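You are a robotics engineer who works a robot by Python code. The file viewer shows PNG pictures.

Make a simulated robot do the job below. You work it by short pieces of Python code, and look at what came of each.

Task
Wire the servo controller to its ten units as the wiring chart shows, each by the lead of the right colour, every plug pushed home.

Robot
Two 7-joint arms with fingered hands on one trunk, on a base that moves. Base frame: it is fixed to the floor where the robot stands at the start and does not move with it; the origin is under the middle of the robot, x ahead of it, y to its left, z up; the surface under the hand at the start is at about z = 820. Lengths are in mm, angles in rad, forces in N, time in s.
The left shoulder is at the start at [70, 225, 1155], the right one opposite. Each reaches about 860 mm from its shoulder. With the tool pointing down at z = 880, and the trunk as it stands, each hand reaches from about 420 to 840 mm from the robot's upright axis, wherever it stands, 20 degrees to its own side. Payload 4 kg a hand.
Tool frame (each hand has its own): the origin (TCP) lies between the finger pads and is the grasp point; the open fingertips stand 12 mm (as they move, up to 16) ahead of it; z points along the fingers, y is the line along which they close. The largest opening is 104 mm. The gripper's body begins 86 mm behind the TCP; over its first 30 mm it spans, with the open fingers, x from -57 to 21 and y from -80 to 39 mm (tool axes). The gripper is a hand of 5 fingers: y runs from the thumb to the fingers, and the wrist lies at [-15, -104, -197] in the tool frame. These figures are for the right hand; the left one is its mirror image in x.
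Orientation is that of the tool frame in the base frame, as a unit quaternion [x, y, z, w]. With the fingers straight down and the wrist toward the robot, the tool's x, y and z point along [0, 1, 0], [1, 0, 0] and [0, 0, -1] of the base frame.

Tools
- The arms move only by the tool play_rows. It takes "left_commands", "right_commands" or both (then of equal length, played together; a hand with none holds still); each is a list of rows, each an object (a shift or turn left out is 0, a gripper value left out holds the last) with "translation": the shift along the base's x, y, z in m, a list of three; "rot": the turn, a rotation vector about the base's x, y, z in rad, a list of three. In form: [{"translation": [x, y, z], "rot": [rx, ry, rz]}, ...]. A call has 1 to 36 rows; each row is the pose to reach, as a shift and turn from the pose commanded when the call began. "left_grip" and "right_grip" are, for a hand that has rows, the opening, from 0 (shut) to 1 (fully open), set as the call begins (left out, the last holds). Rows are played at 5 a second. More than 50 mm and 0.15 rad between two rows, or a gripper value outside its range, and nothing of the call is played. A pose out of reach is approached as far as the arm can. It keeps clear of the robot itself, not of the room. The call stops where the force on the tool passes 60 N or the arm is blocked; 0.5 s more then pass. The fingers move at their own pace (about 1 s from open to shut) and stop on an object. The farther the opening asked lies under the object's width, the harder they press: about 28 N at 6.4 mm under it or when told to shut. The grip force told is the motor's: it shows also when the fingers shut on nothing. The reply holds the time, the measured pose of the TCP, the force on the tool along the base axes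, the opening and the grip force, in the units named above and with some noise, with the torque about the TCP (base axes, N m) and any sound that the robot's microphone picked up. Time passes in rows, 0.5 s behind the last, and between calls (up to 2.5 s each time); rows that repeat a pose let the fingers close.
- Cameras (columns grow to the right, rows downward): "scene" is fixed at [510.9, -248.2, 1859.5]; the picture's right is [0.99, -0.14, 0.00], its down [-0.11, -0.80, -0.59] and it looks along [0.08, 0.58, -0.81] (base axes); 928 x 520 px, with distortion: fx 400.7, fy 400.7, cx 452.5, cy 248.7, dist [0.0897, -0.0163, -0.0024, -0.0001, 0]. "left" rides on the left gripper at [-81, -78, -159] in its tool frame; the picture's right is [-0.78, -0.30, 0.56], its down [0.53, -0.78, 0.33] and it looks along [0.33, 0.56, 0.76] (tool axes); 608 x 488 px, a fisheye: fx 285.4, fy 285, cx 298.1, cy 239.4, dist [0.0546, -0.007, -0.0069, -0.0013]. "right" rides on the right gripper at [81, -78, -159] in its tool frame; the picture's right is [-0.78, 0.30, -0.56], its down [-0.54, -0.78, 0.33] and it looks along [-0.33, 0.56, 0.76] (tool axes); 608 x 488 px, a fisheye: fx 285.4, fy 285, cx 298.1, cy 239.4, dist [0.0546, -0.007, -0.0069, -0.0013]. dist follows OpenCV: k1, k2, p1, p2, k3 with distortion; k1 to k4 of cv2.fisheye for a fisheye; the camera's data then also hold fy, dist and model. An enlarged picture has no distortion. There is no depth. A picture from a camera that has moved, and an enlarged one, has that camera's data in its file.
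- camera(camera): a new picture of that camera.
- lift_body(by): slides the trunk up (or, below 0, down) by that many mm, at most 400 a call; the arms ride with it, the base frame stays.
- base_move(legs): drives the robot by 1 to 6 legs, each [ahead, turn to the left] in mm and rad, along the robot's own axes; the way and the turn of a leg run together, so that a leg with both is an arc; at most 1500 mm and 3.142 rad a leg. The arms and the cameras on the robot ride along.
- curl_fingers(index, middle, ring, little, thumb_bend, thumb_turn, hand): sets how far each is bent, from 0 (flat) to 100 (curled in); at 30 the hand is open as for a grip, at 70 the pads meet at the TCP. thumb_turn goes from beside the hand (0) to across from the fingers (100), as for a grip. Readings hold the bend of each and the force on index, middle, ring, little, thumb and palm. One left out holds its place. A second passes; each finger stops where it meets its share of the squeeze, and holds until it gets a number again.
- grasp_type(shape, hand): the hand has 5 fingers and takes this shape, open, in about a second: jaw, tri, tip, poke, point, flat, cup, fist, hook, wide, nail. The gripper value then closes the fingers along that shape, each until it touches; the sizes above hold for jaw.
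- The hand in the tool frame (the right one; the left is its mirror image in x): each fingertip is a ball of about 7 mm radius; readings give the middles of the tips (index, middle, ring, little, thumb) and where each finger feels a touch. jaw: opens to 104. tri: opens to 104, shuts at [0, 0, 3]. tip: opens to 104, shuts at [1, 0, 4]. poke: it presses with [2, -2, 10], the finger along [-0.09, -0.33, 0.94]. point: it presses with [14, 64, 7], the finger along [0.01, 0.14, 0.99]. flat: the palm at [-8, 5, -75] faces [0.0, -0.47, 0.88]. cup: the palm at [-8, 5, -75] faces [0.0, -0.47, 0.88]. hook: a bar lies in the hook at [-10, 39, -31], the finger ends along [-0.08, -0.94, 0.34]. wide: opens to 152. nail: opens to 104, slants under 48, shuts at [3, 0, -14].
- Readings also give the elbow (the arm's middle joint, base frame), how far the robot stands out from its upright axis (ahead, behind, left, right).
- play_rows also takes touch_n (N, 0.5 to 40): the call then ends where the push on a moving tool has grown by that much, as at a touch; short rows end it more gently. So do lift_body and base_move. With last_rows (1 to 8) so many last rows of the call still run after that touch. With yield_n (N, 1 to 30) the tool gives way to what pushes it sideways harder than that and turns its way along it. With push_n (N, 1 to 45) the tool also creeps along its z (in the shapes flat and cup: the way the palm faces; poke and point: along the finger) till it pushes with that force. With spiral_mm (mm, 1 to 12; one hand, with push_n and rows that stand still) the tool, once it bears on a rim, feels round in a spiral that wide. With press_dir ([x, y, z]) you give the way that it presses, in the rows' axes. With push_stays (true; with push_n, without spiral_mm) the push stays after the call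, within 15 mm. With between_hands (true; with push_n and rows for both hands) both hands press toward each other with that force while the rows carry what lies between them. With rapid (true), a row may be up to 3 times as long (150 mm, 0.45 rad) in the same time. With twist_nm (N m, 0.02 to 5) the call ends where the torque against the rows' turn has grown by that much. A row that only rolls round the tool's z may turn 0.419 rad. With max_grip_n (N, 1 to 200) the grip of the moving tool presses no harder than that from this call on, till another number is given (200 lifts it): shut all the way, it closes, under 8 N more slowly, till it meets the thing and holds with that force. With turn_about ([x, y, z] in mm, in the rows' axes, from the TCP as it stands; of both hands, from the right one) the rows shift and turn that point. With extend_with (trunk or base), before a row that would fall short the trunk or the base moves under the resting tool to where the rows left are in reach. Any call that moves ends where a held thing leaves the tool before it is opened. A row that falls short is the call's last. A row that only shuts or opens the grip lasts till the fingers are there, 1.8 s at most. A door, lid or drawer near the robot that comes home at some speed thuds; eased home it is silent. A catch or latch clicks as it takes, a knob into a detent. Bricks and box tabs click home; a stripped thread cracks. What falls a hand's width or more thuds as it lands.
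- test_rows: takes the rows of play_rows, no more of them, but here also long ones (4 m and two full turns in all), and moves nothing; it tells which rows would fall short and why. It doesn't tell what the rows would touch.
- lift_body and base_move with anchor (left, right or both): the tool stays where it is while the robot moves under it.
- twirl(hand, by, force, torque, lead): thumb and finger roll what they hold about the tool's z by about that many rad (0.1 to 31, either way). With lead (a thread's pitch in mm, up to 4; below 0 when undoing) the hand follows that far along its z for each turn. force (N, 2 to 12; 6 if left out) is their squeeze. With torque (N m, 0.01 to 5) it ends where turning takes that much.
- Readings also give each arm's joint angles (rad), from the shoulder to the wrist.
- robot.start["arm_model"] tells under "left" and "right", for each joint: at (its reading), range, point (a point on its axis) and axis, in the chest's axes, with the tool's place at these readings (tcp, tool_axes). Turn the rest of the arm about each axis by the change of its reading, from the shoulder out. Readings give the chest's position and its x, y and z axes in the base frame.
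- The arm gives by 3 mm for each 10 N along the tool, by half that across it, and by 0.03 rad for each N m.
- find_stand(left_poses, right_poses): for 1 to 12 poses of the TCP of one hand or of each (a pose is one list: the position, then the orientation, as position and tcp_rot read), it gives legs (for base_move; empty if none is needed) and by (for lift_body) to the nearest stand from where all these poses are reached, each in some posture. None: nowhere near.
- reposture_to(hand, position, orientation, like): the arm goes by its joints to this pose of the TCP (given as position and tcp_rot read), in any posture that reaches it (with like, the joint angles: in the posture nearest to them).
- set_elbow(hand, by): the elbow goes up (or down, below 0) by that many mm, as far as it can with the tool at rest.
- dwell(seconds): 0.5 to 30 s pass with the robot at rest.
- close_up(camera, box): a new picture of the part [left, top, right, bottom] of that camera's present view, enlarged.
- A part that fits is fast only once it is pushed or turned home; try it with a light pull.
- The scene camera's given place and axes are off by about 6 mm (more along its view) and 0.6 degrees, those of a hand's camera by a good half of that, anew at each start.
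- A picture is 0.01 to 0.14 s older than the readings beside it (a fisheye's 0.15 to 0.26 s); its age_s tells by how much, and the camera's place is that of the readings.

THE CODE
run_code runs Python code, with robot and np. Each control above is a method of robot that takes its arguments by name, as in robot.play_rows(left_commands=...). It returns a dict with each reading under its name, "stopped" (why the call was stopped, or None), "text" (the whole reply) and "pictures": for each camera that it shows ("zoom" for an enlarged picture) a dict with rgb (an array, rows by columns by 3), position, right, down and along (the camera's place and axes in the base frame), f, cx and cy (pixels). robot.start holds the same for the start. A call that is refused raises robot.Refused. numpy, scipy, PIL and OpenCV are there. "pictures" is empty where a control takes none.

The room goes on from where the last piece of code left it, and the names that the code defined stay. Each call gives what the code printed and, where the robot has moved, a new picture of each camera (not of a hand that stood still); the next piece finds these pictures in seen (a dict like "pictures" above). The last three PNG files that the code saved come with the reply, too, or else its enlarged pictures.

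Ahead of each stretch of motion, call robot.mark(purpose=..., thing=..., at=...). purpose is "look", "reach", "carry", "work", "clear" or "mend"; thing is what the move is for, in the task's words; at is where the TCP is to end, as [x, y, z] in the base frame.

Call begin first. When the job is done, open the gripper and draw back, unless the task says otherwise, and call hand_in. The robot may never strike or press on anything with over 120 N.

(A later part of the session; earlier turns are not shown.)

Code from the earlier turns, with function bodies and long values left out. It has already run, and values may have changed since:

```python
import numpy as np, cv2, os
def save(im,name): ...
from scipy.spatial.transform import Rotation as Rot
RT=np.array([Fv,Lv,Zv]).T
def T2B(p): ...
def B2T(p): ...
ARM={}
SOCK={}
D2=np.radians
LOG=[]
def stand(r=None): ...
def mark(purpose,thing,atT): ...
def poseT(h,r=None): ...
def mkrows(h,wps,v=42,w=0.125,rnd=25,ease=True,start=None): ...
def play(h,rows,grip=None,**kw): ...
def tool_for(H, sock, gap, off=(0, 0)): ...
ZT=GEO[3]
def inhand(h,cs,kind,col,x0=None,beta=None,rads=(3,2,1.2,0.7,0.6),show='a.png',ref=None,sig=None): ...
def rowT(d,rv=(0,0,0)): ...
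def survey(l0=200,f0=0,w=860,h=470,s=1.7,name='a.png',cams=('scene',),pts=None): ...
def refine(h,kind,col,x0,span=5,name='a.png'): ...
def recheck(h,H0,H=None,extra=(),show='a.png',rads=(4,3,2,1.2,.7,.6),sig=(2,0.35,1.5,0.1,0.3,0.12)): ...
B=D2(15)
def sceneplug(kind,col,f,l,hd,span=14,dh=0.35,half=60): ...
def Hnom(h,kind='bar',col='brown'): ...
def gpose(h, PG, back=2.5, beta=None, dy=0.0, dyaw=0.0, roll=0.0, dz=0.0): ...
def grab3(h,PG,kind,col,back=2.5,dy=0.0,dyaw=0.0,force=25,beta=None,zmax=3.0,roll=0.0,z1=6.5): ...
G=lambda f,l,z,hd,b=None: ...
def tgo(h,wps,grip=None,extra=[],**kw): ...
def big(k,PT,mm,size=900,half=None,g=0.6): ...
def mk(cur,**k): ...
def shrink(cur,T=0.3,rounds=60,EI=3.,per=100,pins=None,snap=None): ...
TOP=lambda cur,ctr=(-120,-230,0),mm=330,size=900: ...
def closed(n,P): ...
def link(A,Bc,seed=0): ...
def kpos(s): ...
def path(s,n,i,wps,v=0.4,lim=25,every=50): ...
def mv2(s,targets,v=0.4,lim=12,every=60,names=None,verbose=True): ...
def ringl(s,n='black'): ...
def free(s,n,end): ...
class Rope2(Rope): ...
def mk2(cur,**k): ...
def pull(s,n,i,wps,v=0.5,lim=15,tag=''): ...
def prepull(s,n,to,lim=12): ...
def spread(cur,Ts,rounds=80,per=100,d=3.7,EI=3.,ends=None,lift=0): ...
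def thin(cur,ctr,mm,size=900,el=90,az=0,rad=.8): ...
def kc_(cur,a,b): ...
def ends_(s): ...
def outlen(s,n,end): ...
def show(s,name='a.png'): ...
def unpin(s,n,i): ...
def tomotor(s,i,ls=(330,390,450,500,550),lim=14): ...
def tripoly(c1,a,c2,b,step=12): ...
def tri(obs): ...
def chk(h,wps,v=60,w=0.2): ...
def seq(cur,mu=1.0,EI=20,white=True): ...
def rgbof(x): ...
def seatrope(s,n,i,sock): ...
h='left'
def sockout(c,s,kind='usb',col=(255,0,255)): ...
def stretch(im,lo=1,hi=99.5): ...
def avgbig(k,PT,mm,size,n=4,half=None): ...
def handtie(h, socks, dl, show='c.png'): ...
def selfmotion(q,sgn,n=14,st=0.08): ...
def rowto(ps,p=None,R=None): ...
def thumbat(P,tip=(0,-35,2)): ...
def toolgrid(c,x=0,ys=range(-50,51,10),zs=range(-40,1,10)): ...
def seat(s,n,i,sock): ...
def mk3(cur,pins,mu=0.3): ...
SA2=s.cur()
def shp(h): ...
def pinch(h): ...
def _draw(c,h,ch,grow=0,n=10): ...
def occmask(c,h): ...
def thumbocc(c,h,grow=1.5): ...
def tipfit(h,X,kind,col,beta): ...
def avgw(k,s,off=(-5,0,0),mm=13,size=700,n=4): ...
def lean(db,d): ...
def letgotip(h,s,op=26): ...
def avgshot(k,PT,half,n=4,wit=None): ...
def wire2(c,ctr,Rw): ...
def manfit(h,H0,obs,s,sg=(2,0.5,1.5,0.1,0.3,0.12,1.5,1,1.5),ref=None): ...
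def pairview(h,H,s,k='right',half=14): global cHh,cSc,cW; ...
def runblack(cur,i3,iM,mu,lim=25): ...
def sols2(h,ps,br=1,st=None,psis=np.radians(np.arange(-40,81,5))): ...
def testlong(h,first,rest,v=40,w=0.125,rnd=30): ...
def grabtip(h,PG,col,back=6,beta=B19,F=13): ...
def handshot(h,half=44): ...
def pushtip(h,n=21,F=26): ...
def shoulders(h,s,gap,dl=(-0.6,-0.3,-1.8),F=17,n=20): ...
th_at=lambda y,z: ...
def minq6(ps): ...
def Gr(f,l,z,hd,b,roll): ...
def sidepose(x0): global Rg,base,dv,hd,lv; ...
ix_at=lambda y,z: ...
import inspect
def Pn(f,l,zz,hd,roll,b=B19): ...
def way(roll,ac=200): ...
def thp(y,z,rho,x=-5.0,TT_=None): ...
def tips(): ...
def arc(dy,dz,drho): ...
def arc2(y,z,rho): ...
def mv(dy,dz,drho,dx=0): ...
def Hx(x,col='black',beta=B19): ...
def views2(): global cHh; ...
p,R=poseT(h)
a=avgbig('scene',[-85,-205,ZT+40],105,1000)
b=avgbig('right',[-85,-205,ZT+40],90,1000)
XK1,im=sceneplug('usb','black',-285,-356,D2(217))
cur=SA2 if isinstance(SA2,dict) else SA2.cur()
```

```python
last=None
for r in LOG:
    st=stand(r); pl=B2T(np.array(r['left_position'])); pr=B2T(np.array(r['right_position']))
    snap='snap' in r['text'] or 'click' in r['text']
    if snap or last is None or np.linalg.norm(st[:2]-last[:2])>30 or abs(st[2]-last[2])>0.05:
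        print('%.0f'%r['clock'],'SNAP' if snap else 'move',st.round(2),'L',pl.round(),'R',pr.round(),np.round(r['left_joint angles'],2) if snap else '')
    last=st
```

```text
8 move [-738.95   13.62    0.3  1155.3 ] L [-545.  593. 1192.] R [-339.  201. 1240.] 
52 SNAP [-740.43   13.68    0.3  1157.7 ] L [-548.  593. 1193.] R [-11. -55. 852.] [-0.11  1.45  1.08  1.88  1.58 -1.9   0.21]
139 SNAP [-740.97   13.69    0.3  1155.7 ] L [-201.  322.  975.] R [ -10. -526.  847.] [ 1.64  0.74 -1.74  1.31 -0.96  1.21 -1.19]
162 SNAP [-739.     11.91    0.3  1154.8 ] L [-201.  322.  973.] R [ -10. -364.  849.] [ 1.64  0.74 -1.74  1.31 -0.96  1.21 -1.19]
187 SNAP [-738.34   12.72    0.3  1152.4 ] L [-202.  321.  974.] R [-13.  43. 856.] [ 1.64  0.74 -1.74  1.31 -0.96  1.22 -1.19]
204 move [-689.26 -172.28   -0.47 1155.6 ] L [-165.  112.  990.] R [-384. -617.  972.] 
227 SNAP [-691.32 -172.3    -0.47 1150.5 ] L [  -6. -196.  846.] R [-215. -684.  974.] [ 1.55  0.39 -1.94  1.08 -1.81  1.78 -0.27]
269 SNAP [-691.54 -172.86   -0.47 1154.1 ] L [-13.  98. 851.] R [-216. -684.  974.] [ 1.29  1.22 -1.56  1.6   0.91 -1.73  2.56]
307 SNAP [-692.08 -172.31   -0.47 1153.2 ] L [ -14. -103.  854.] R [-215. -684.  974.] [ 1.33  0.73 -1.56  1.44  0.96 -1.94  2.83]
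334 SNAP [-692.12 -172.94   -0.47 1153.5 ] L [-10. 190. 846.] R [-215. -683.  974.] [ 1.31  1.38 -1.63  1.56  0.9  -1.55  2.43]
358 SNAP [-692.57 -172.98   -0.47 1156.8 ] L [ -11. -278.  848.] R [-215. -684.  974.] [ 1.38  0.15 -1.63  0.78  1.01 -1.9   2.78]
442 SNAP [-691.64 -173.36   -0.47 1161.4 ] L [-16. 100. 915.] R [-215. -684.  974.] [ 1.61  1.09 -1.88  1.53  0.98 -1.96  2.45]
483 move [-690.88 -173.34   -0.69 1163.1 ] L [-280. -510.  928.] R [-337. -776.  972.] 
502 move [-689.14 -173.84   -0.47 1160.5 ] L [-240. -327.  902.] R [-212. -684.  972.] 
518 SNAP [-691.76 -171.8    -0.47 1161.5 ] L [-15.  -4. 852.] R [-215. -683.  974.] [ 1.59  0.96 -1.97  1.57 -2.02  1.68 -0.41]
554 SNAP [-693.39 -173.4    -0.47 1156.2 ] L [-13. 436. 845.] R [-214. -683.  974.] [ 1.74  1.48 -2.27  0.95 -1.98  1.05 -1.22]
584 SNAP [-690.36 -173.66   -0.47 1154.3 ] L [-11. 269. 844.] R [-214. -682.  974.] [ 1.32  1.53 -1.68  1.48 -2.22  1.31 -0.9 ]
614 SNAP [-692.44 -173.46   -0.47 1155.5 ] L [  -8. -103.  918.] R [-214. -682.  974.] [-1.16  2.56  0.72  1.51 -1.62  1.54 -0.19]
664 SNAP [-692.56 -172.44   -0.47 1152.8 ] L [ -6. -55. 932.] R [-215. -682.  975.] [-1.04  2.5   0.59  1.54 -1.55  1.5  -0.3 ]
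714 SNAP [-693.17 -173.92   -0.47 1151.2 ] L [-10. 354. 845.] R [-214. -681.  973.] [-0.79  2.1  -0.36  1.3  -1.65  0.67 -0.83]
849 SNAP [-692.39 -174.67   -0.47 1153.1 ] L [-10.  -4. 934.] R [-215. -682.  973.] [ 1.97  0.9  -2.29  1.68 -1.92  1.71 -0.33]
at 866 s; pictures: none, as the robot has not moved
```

```python
def Nn(f,l,zz,hd,roll=0,b=None):
    P,Rq=Gr(f,l,ZT+zz,hd,B if b is None else b,roll); return P-Rq@np.array([-4,0,-14.]),Rq
def best(ps,st=None,br=(1,-1)):
    o=[s_ for b_ in br for s_ in sols2(h,ps,b_,st=st,psis=np.radians(np.arange(-20,61,5))) if s_[1][1]<1.62]
    if not o: return 'none'
    b=max(o,key=lambda s_:s_[2]); return 'psi %d q %s mg %.2f'%(np.degrees(b[0]),b[1].round(2),b[2])
HN=Hnom(h,'usb','black')
for gap in (15,-12,-25): print('MOTOR',gap,best(tool_for(HN,'MOTOR',gap)))
for (f,l,hd_,ro) in [(-150,565,95,0),(-150,565,95,-25),(-150,565,80,-15),(-150,565,75,-10),(-200,560,100,-20),(-200,560,85,-15),(-250,550,104,-15),(-250,550,90,-10),(-120,560,60,0),(-100,545,40,0)]:
    print((f,l,hd_,ro),best(Nn(f,l,70,hd_,ro)))
print(ARM[h]['rng'].round(2).tolist())
```

```text
MOTOR 15 psi 35 q [-0.27  1.6  -0.37  0.8  -1.8   0.78 -1.47] mg 0.77
MOTOR -12 psi -5 q [ 0.28  1.35 -0.26  0.59 -2.29  0.97 -1.7 ] mg 0.56
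MOTOR -25 psi -14 q [ 0.56  1.28 -0.36  0.44 -2.41  0.96 -1.8 ] mg 0.40
(-150, 565, 95, 0) none
(-150, 565, 95, -25) none
(-150, 565, 80, -15) none
(-150, 565, 75, -10) none
(-200, 560, 100, -20) psi 5 q [-0.41  1.48  0.3   0.43 -1.85  1.61 -0.4 ] mg 0.39
(-200, 560, 85, -15) psi 0 q [-0.74  1.42  0.71  0.58  1.12 -1.63  2.56] mg 0.38
(-250, 550, 104, -15) psi -10 q [-0.87  1.31  1.01  0.69 -2.12  1.81 -0.29] mg 0.20
(-250, 550, 90, -10) psi -10 q [-0.9   1.27  1.04  0.8   0.92 -1.82  2.66] mg 0.19
(-120, 560, 60, 0) none
(-100, 545, 40, 0) psi 5 q [ 0.27  1.45 -0.4   0.62 -2.24  1.39 -1.1 ] mg 0.59
[[-1.15, 2.97], [-0.4, 2.57], [-2.57, 2.57], [0.03, 2.51], [-2.86, 2.86], [-2.01, 2.01], [-3.0, 3.0]]
at 866 s; pictures: none, as the robot has not moved
```

```python
for (f,l) in ((-150,568),(-185,565),(-220,560)):
    for hd_ in (75,85,95):
        print((f,l,hd_),' | '.join('%d: %s'%(ro,best(Nn(f,l,80,hd_,ro)).split('mg')[-1]) for ro in (0,-10,-20,-30,-40,-50)))
ps=[Nn(-150,568,70,95,-8),tool_for(HN,'MOTOR',15),tool_for(HN,'MOTOR',-22)]
L7=lambda p:[*T2B(p[0]).round(1).tolist(),*Rot.from_matrix(RT@p[1]).as_quat().round(4).tolist()]
print(robot.find_stand(left_poses=[L7(p) for p in ps])['text'])
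a=big('scene',[-500,-100,850],330,900); save(a['rgb'],'a.png')
```

```text
(-150, 568, 75) 0: none | -10: none | -20: none | -30:  0.52 | -40:  0.32 | -50:  0.21
(-150, 568, 85) 0: none | -10: none | -20: none | -30:  0.43 | -40:  0.36 | -50:  0.22
(-150, 568, 95) 0: none | -10: none | -20: none | -30: none | -40:  0.43 | -50:  0.25
(-185, 565, 75) 0: none | -10:  0.47 | -20:  0.39 | -30:  0.27 | -40:  0.16 | -50:  0.11
(-185, 565, 85) 0: none | -10: none | -20:  0.41 | -30:  0.33 | -40:  0.19 | -50:  0.13
(-185, 565, 95) 0: none | -10: none | -20: none | -30:  0.39 | -40:  0.22 | -50:  0.15
(-220, 560, 75) 0:  0.29 | -10:  0.26 | -20:  0.25 | -30:  0.14 | -40:  0.08 | -50:  0.06
(-220, 560, 85) 0: none | -10:  0.28 | -20:  0.27 | -30:  0.17 | -40:  0.10 | -50:  0.07
(-220, 560, 95) 0: none | -10:  0.30 | -20:  0.27 | -30:  0.21 | -40:  0.12 | -50:  0.08
legs: [[0.0, -1.571], [-225.0, 0.0], [0.0, 1.571]]
by: 0.0
at 866 s; pictures: scene, a.png
```

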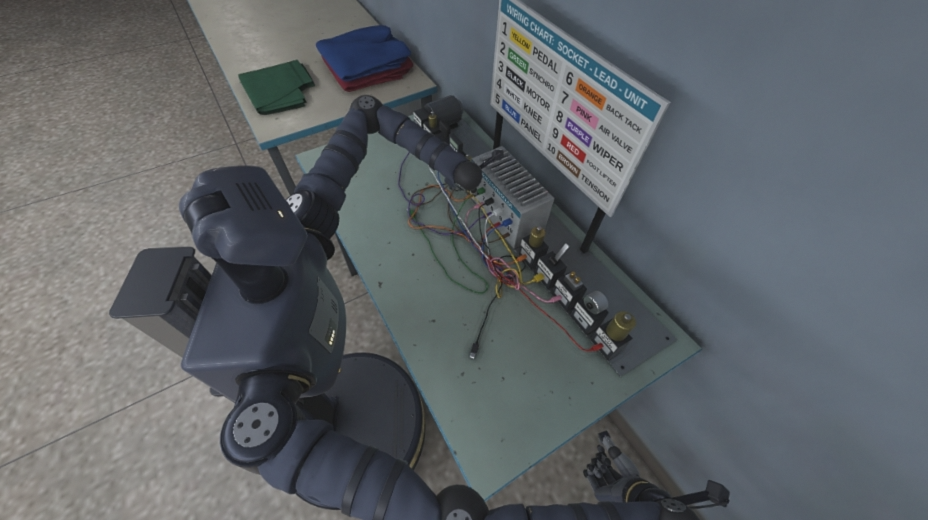

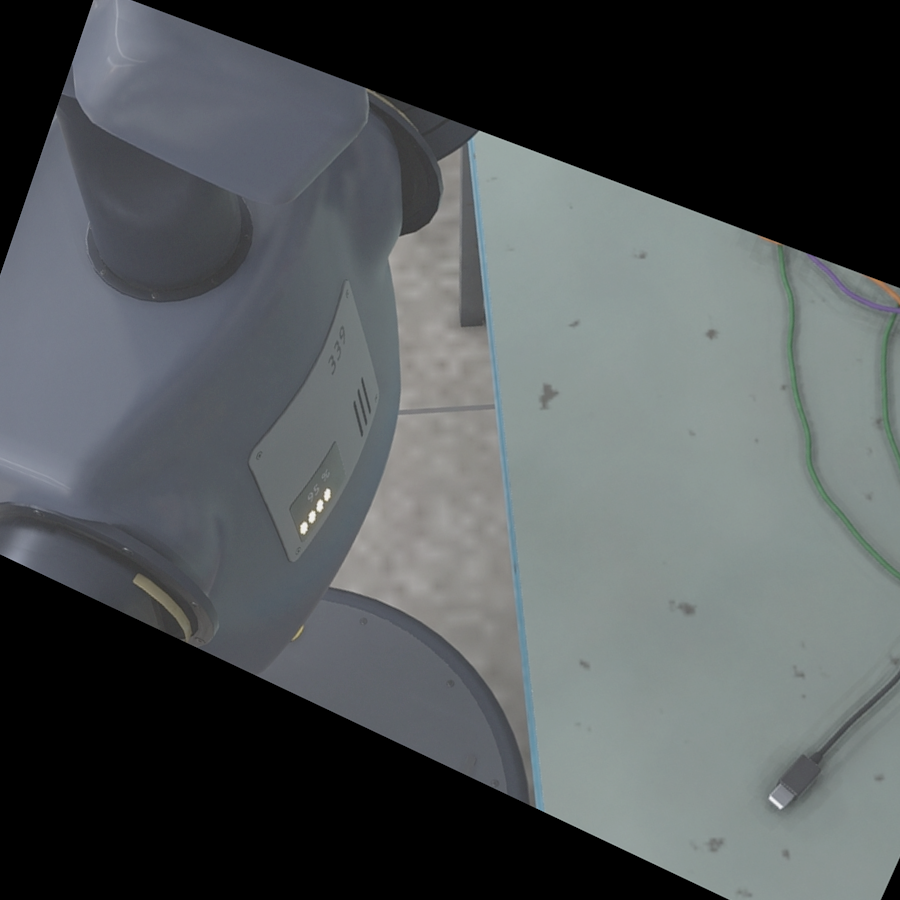

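```python
tg,Rg=gpose(h,XK1,3)
w1=[G(-150,10,ZT+160,35),Gr(-240,-180,ZT+125,125,B,11),Gr(-272,-322,ZT+78,194,B,18),(tg+[0,0,24],Rg)]
mark('reach','second black plug',tg)
r=tgo(h,w1,grip=25/104,v=45,w=0.14,rnd=40)
if r is not None:
    PG=refine(h,'usb','black',XK1)
    tg,Rg=gpose(h,PG,3)
    w2=[(tg,Rg),Nn(-292,-335,45,212,8),Nn(-308,-265,62,188,19),Nn(-315,-130,72,150,12),Nn(-265,50,82,118,2),Nn(-195,200,85,102,-5)]
    rows=mkrows(h,w2,v=40,w=0.12,rnd=45); print(len(rows),robot.test_rows(left_commands=rows)['text'].split('\n')[0][:200])
```

```text
t872.6 left at [-282.6 -356.4  836.1] F(tab) [-0.1 -0.1  0.2] open 24.8 grip 0.1 q [ 1.94  0.36 -2.48  2.13  0.34 -0.59  2.26] | stopped: None | left joints allow a turn about the tool's z of: [6.283, -2.618]
black score 0.80 [-286.3 -358.9  824.9] hd 221.3 pitch -0.4 roll -0.6
in tool [-1.4 -0.1 12.2]
23 every row is in reach
at 873 s; pictures: scene, left, a.png
```

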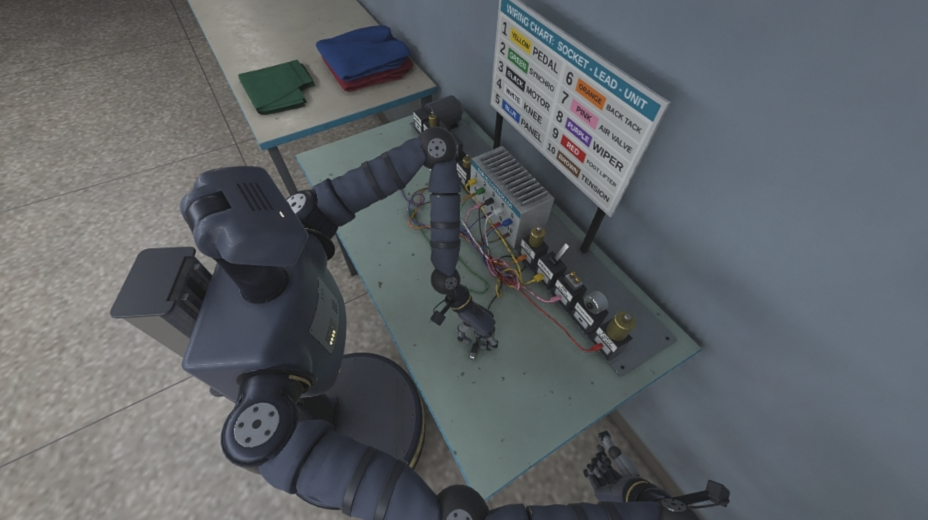

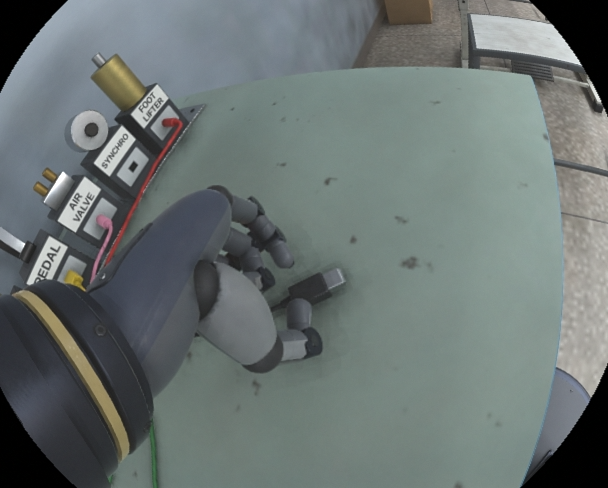

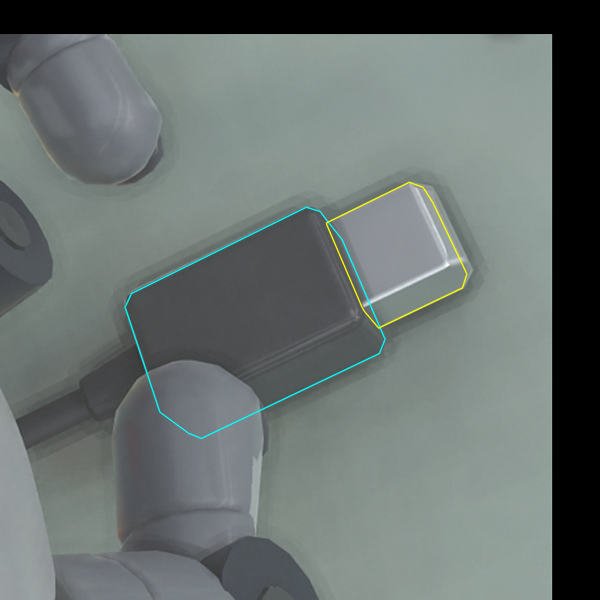

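```python
H0=grab3(h,PG,'usb','black',back=4,force=25)
```

```text
t875.3 left at [-282.1 -356.4  813.3] F(tab) [-0.3 -0.6  1. ] open 25.2 grip 0.1 q [ 1.71  0.5  -2.28  2.09  0.45 -0.69  1.95] | stopped: stopped in row 11 (left hand): the force on the tool changed by as much as was asked; the commanded pose now lies on the row's line, as far along as the tool got | left_touch: [[1.9, 14.8, -7.4], -, -, -, [2.5, -21.8, -7.8]] ; left joints allow a turn about the tool's z of: [6.283, -1.92] ; stopped in row 11 (left hand): the force on the tool changed by as much as was asked; the commanded pose now lies on the row's line, as far along as the tool got
height over plan 0.3
t877.0 left at [-283.7 -356.2  813.7] F(tab) [-0.3 -0.1  4.3] open 11.1 grip 25.3 q [ 1.71  0.5  -2.28  2.09  0.44 -0.7   1.95] | stopped: None | left_mean force: [0.11, 0.4, 3.1] ; left_touch: [[-0.1, 8.2, -8.9], -, -, -, [-0.9, -8.1, -9.8]] ; right_mean force: [-0.17, 0.1, 0.38] ; left joints allow a turn about the tool's z of: [6.283, -1.92]
[-2.8, 13.1, -13.1] [-4.6, -14.7, -14.0] [23.9, 0.1, 0.0, 0.1, 22.9, 0.1]
black score 0.63 [-284.6 -357.9  824.6] hd 229.6 pitch -0.1 roll -0.0
in hand: centre [-5.89  1.18 -9.9 ] pinch in plug [-3.3 -1.5  3. ] yaw pitch roll [ 8.7 -0.2  0.1] sd [0.38 0.3  0.46] [0.8 1.1 1.7]
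at 877 s; pictures: scene, left, a.png
```

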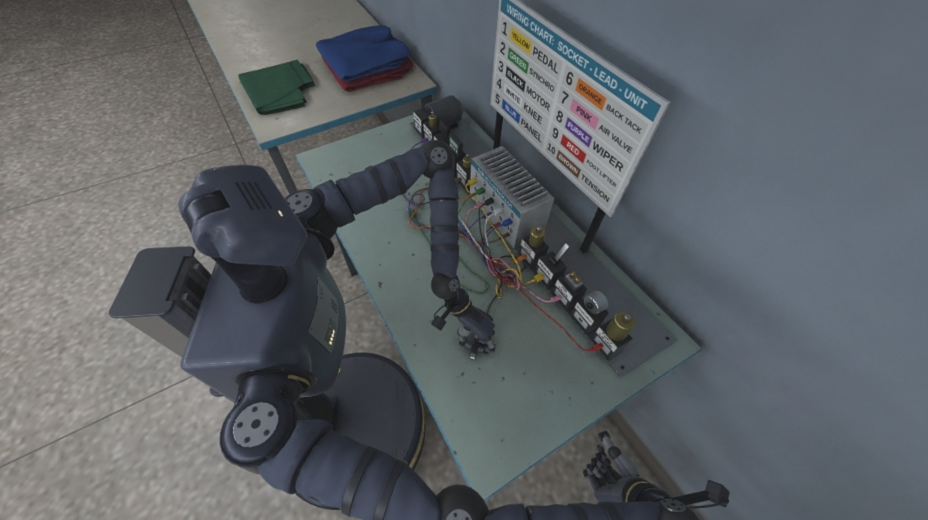

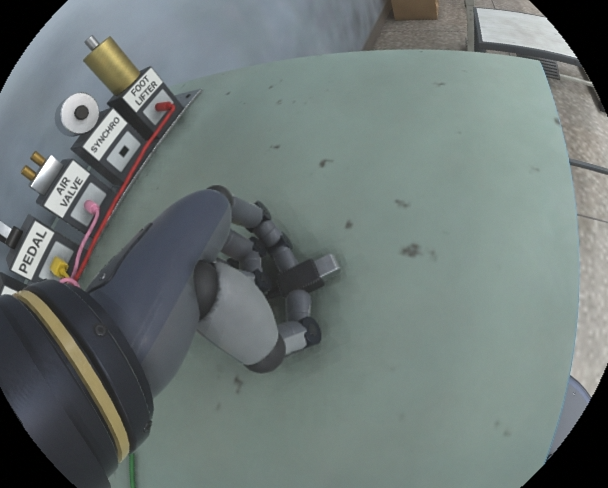

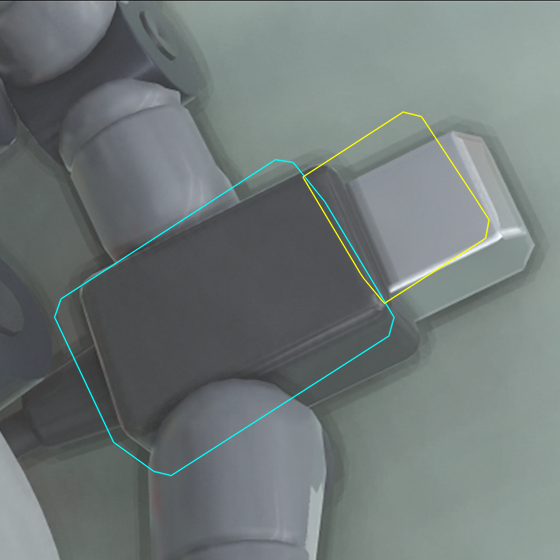

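```python
H0=inhand(h,[handshot(h)],'usb','black',np.r_[-7.2,-0.8,-10.3,0,0,0],beta=B,sig=[3,0.7,0.6,0.2,0.04,0.04],rads=(2,1.2,.7,.6),show='b.png')
w2=[Nn(-291,-338,42,213,7),Nn(-306,-265,62,188,19),Nn(-312,-130,72,150,12),Nn(-262,40,82,120,2),Nn(-205,150,85,106,-3)]
mark('carry','black plug to the MOTOR',SOCK['MOTOR']+[-40,0,-12])
r=tgo(h,w2,v=26,w=0.10,rnd=45,touch_n=9); print(r['left_fingertips'][0],r['left_fingertips'][4])
a=avgbig('right',[-85,-170,ZT+45],120,1000,n=2); save(a['rgb'],'a.png')
```

```text
in hand: centre [ -9.3   -0.6  -10.38] pinch in plug [-6.2 -0.1  1.8] yaw pitch roll [ 0.7 -1.3  1.2] sd [0.19 0.26 0.43] [0.7 1.2 2.1]
t899.3 left at [-204.6  149.2  888.6] F(tab) [ 0.2 -1.7 -0.6] open 11.3 grip 10.8 q [ 1.77  1.53 -2.    1.7  -1.25  1.88  1.03] | stopped: None | left_touch: [[-0.6, 8.1, -10.3], -, -, -, [-0.6, -8.4, -12.2]] ; left joints allow a turn about the tool's z of: [1.222, -2.094]
[-3.5, 12.2, -13.2] [-1.4, -15.0, -14.5]
at 900 s; pictures: scene, left, b.png, a.png
```

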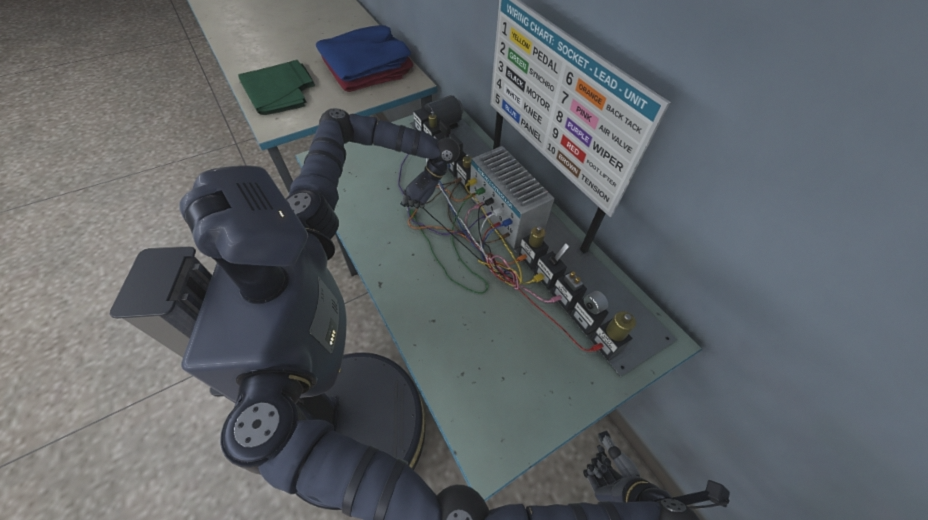

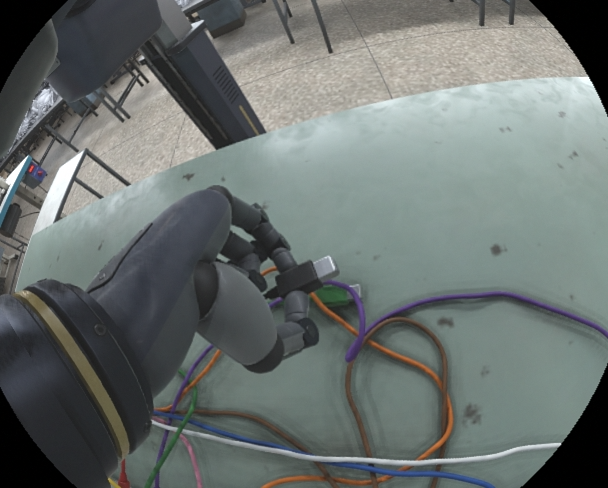

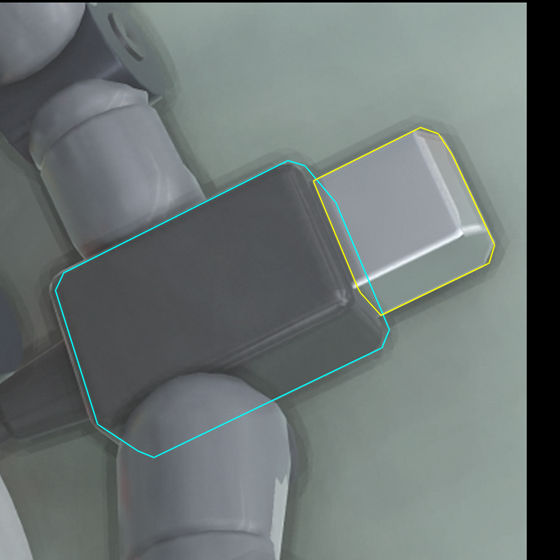

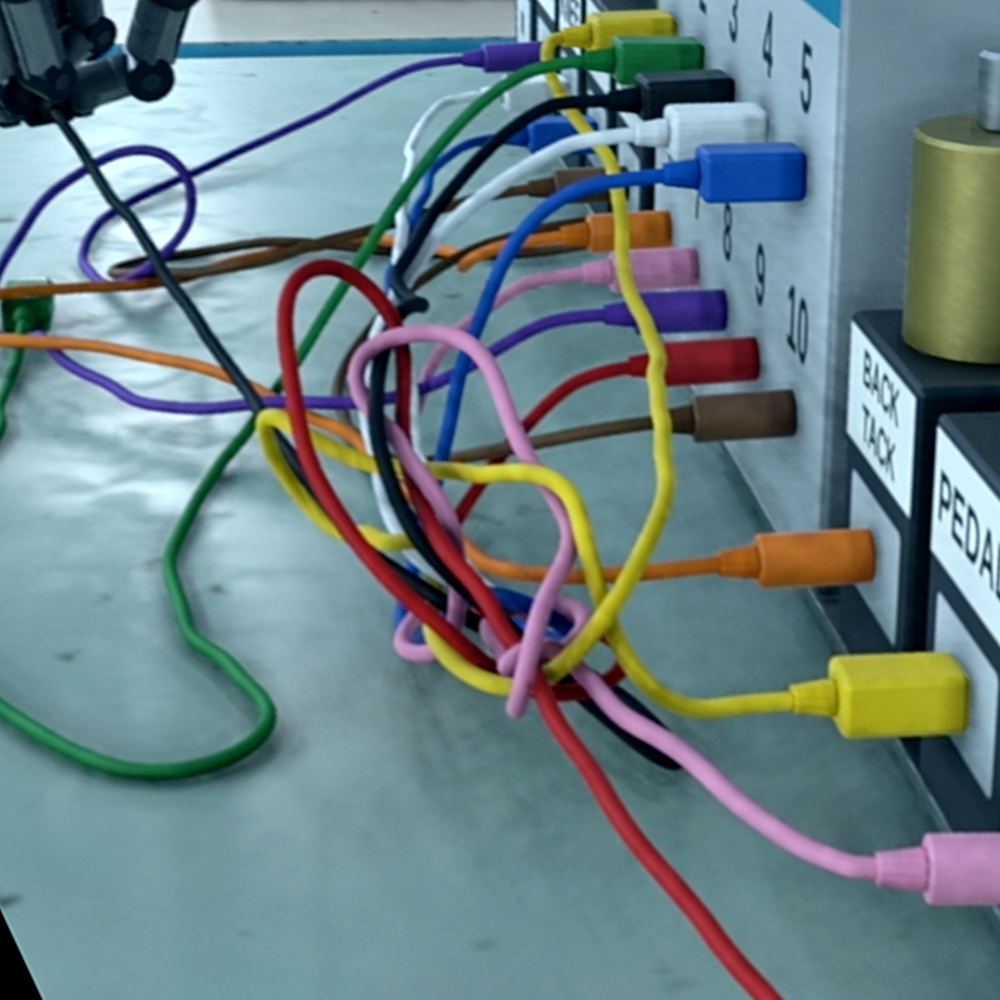

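```python
w3=[Nn(-180,260,84,98,-10),Nn(-162,400,80,90,-20)]
rows=mkrows(h,w3+[Nn(-155,568,76,82,-31)],v=30,w=0.1,rnd=45); print(robot.test_rows(left_commands=rows)['text'].split('\n')[0][:200])
r=tgo(h,w3,grip=0.0,max_grip_n=28,v=15,w=0.08,rnd=45,touch_n=8); print(r['left_fingertips'][0],r['left_fingertips'][4],r['left_finger forces'])
a=avgbig('right',[-85,-190,ZT+45],120,1000,n=2); save(a['rgb'],'a.png'); save(avgbig('scene',[-85,-170,ZT+40],150,1000,n=2)['rgb'],'b.png')
```

```text
every row is in reach
t910.4 left at [-156.4  396.9  883.9] F(tab) [ 0.7 -5.5 -0.8] open 9.9 grip 27.8 q [ 1.88  1.82 -1.96  1.34 -1.84  1.78  0.12] | stopped: None | left_touch: [[-0.4, 8.3, -9.6], -, -, -, [-0.9, -8.5, -11.2]] ; left joints allow a turn about the tool's z of: [1.92, -3.142]
[-4.2, 11.7, -12.6] [-3.2, -14.1, -15.5] [25.2, 0.0, 0.0, 0.1, 25.3, 0.1]
at 911 s; pictures: scene, left, a.png, b.png
```

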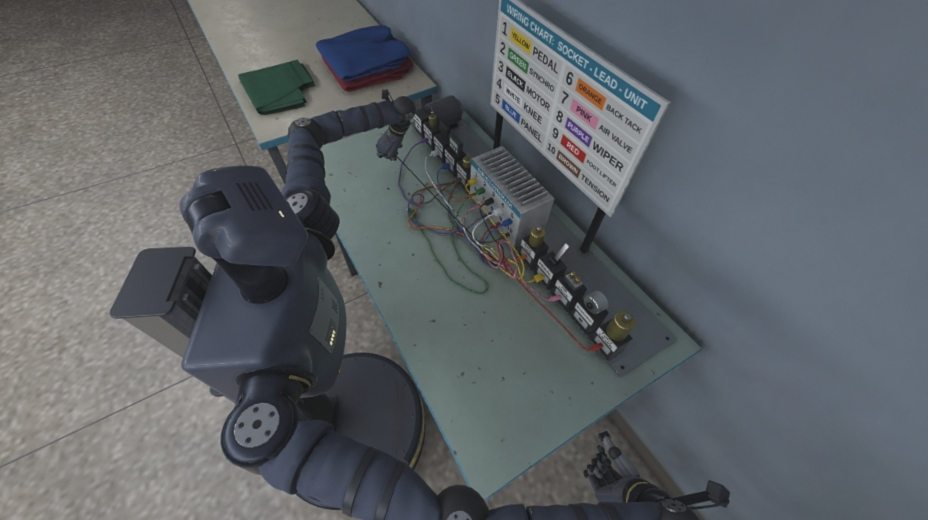

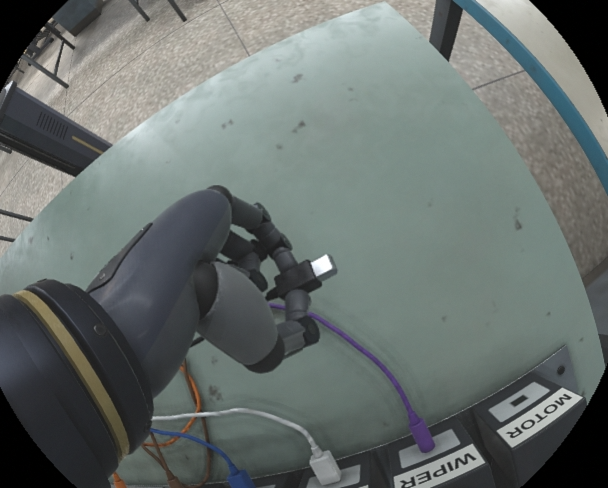

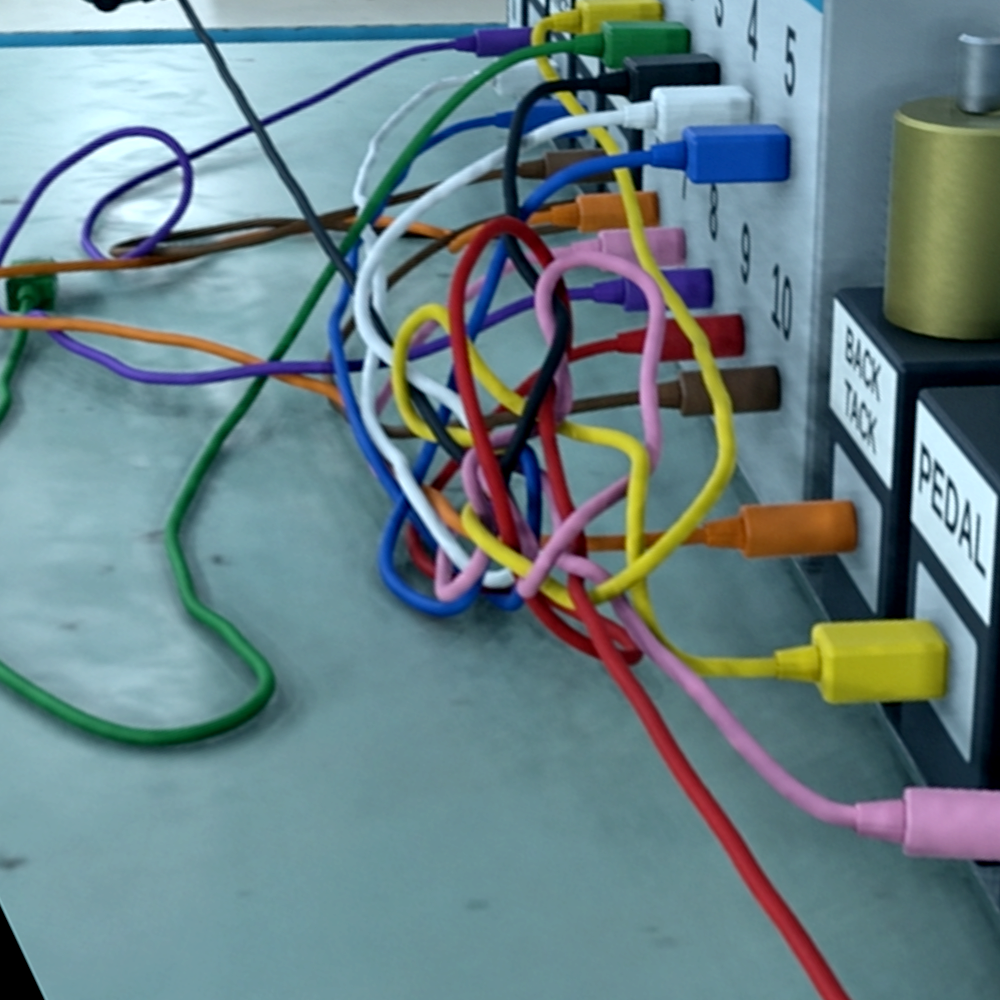

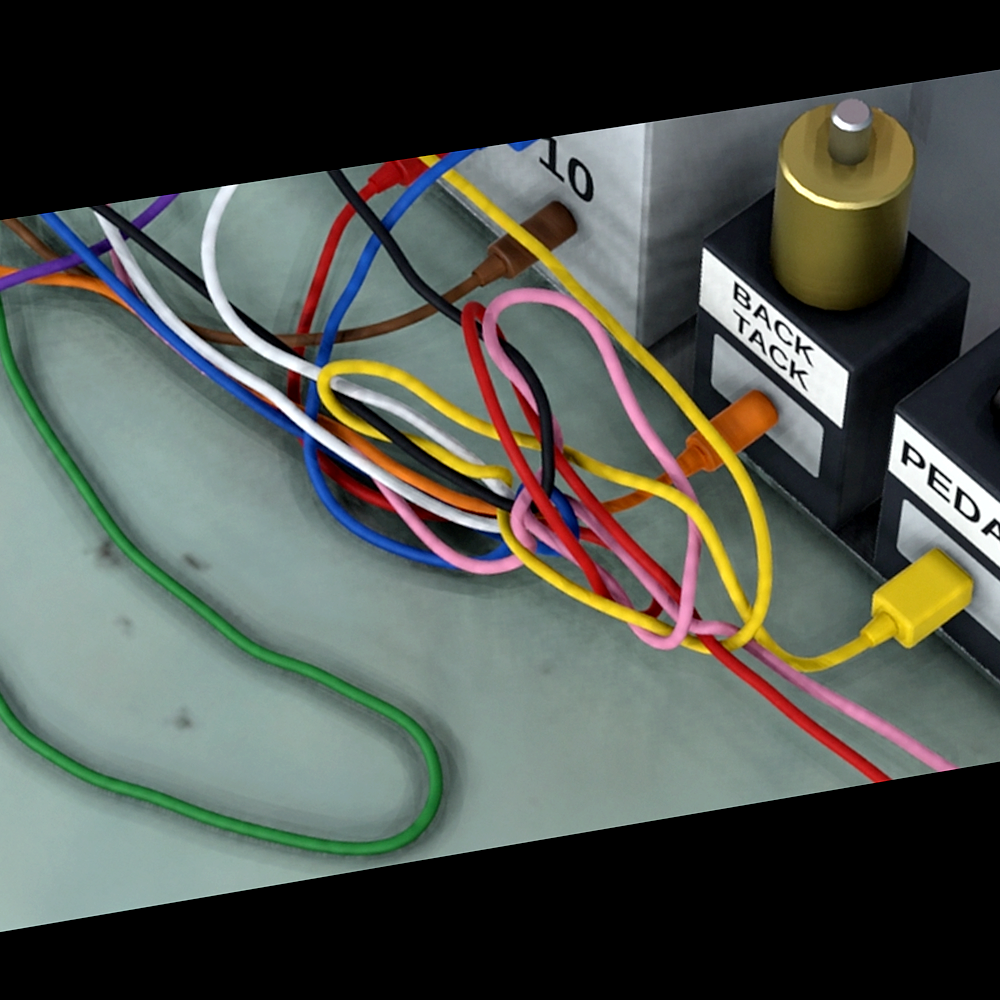

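```python
def knotpics(l=-160):
    a=avgbig('right',[-80,l-20,ZT+50],115,900,n=2); b=avgbig('scene',[-80,l,ZT+40],140,900,n=2); save(a['rgb'],'a.png'); save(b['rgb'],'b.png')
r=tgo(h,[Nn(-157,480,78,86,-25),Nn(-152,560,74,82,-31)],v=10,w=0.06,rnd=30,ease=False,touch_n=7); print(r['left_fingertips'][0],r['left_fingertips'][4],r['left_finger forces']); knotpics(-140)
```

```text
t915.3 left at [-148.5  490.4  882.7] F(tab) [ 1.3 -6.9 -0.8] open 9.9 grip 28.4 q [ 1.87  1.81 -1.94  1.02 -1.86  1.58 -0.24] | stopped: stopped in row 11 (left hand): the force on the tool changed by as much as was asked; the commanded pose now lies on the row's line, as far along as the tool got | left_touch: [[-3.2, 7.7, -12.6], -, -, -, [-2.3, -8.6, -11.4]] ; left joints allow a turn about the tool's z of: [1.745, -6.283] ; stopped in row 11 (left hand): the force on the tool changed by as much as was asked; the commanded pose now lies on the row's line, as far along as the tool got
[-3.3, 12.8, -14.4] [-3.2, -14.1, -15.5] [23.6, 0.0, 0.1, 0.0, 24.3, 0.1]
at 920 s; pictures: scene, left, a.png, b.png
```

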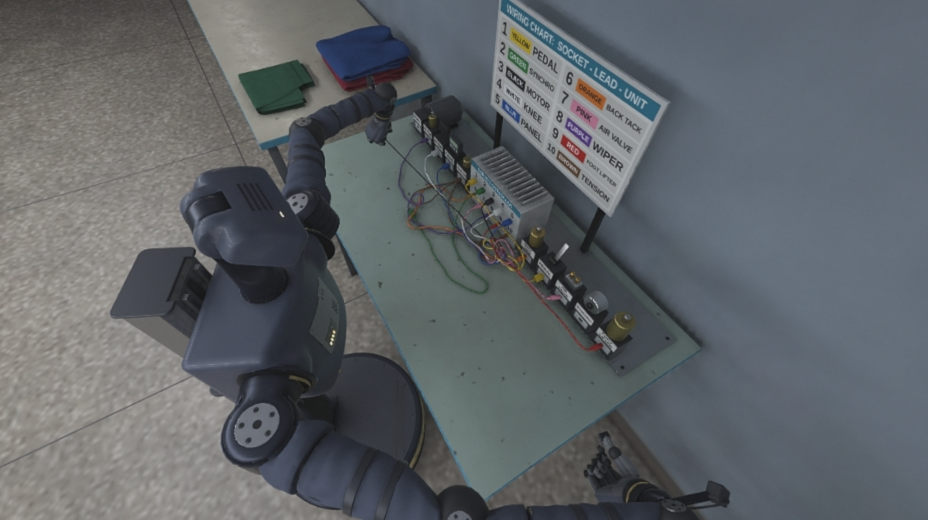

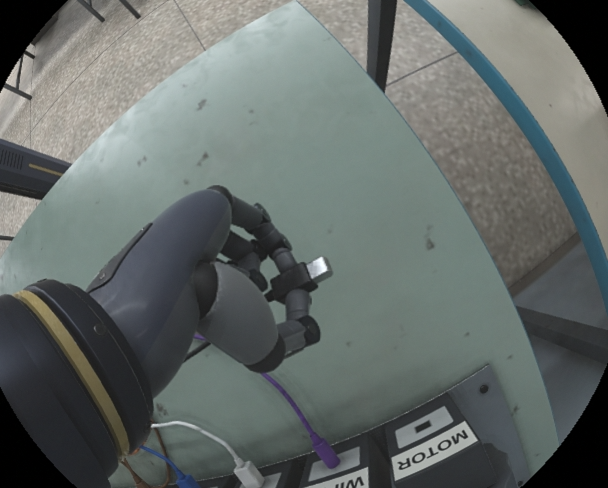

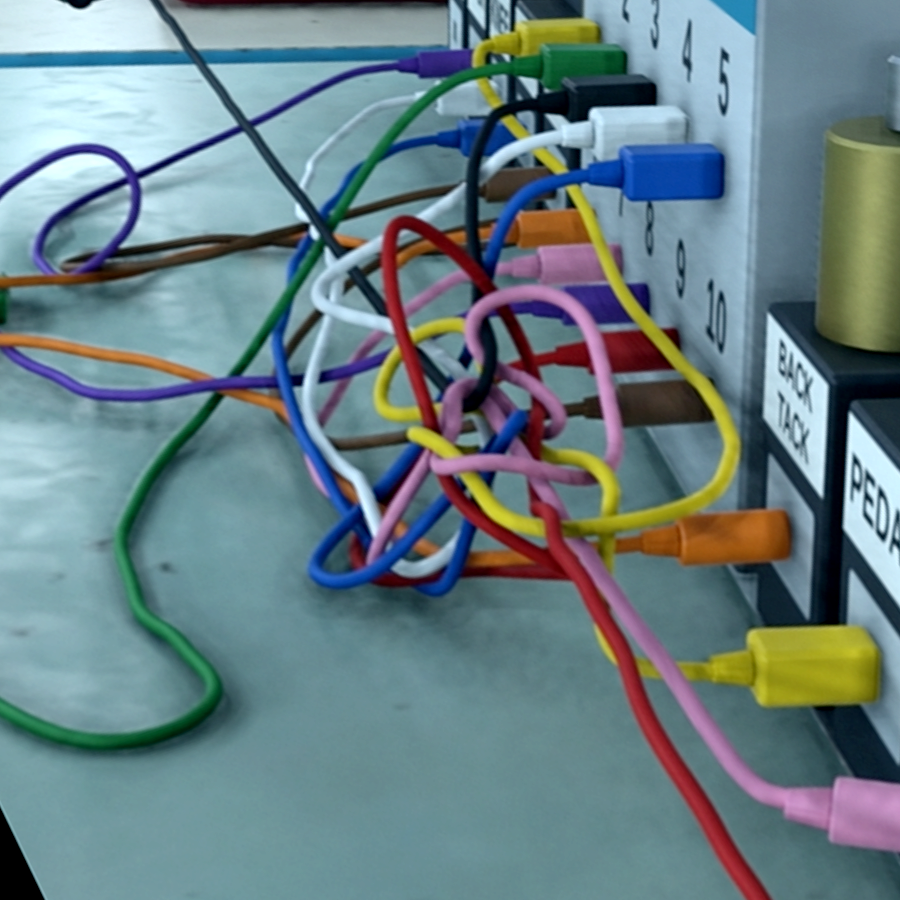

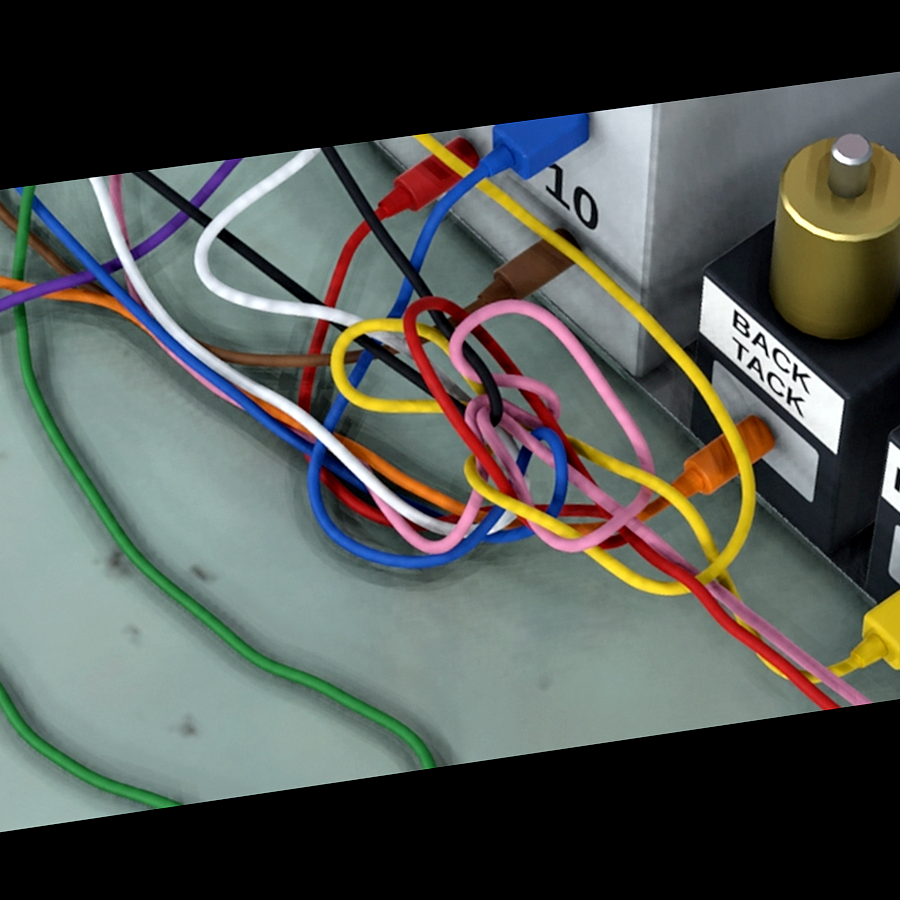

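```python
ims=[avgbig('right',SOCK[n]+[-20,0,0],32,450,n=2)['rgb'] for n in ('AIR','PEDAL','FOOT','3')]
save(np.hstack(ims),'b.png')
a=avgbig('scene',[-80,-140,ZT+55],62,800,n=3); b=avgbig('right',[-80,-140,ZT+55],52,800,n=3); save(np.hstack([a['rgb'],b['rgb']]),'c.png')
H=recheck(h,H0,sig=(3,0.6,1.5,0.25,0.4,0.2))
```

```text
in hand: centre [ -6.52  -0.48 -11.63] pinch in plug [-4.2  0.2  1.9] yaw pitch roll [5.6 6.  0.7] sd [0.72 0.45 0.67] [3.5 6.3 7.5]
at 924 s; pictures: b.png, c.png, a.png
```

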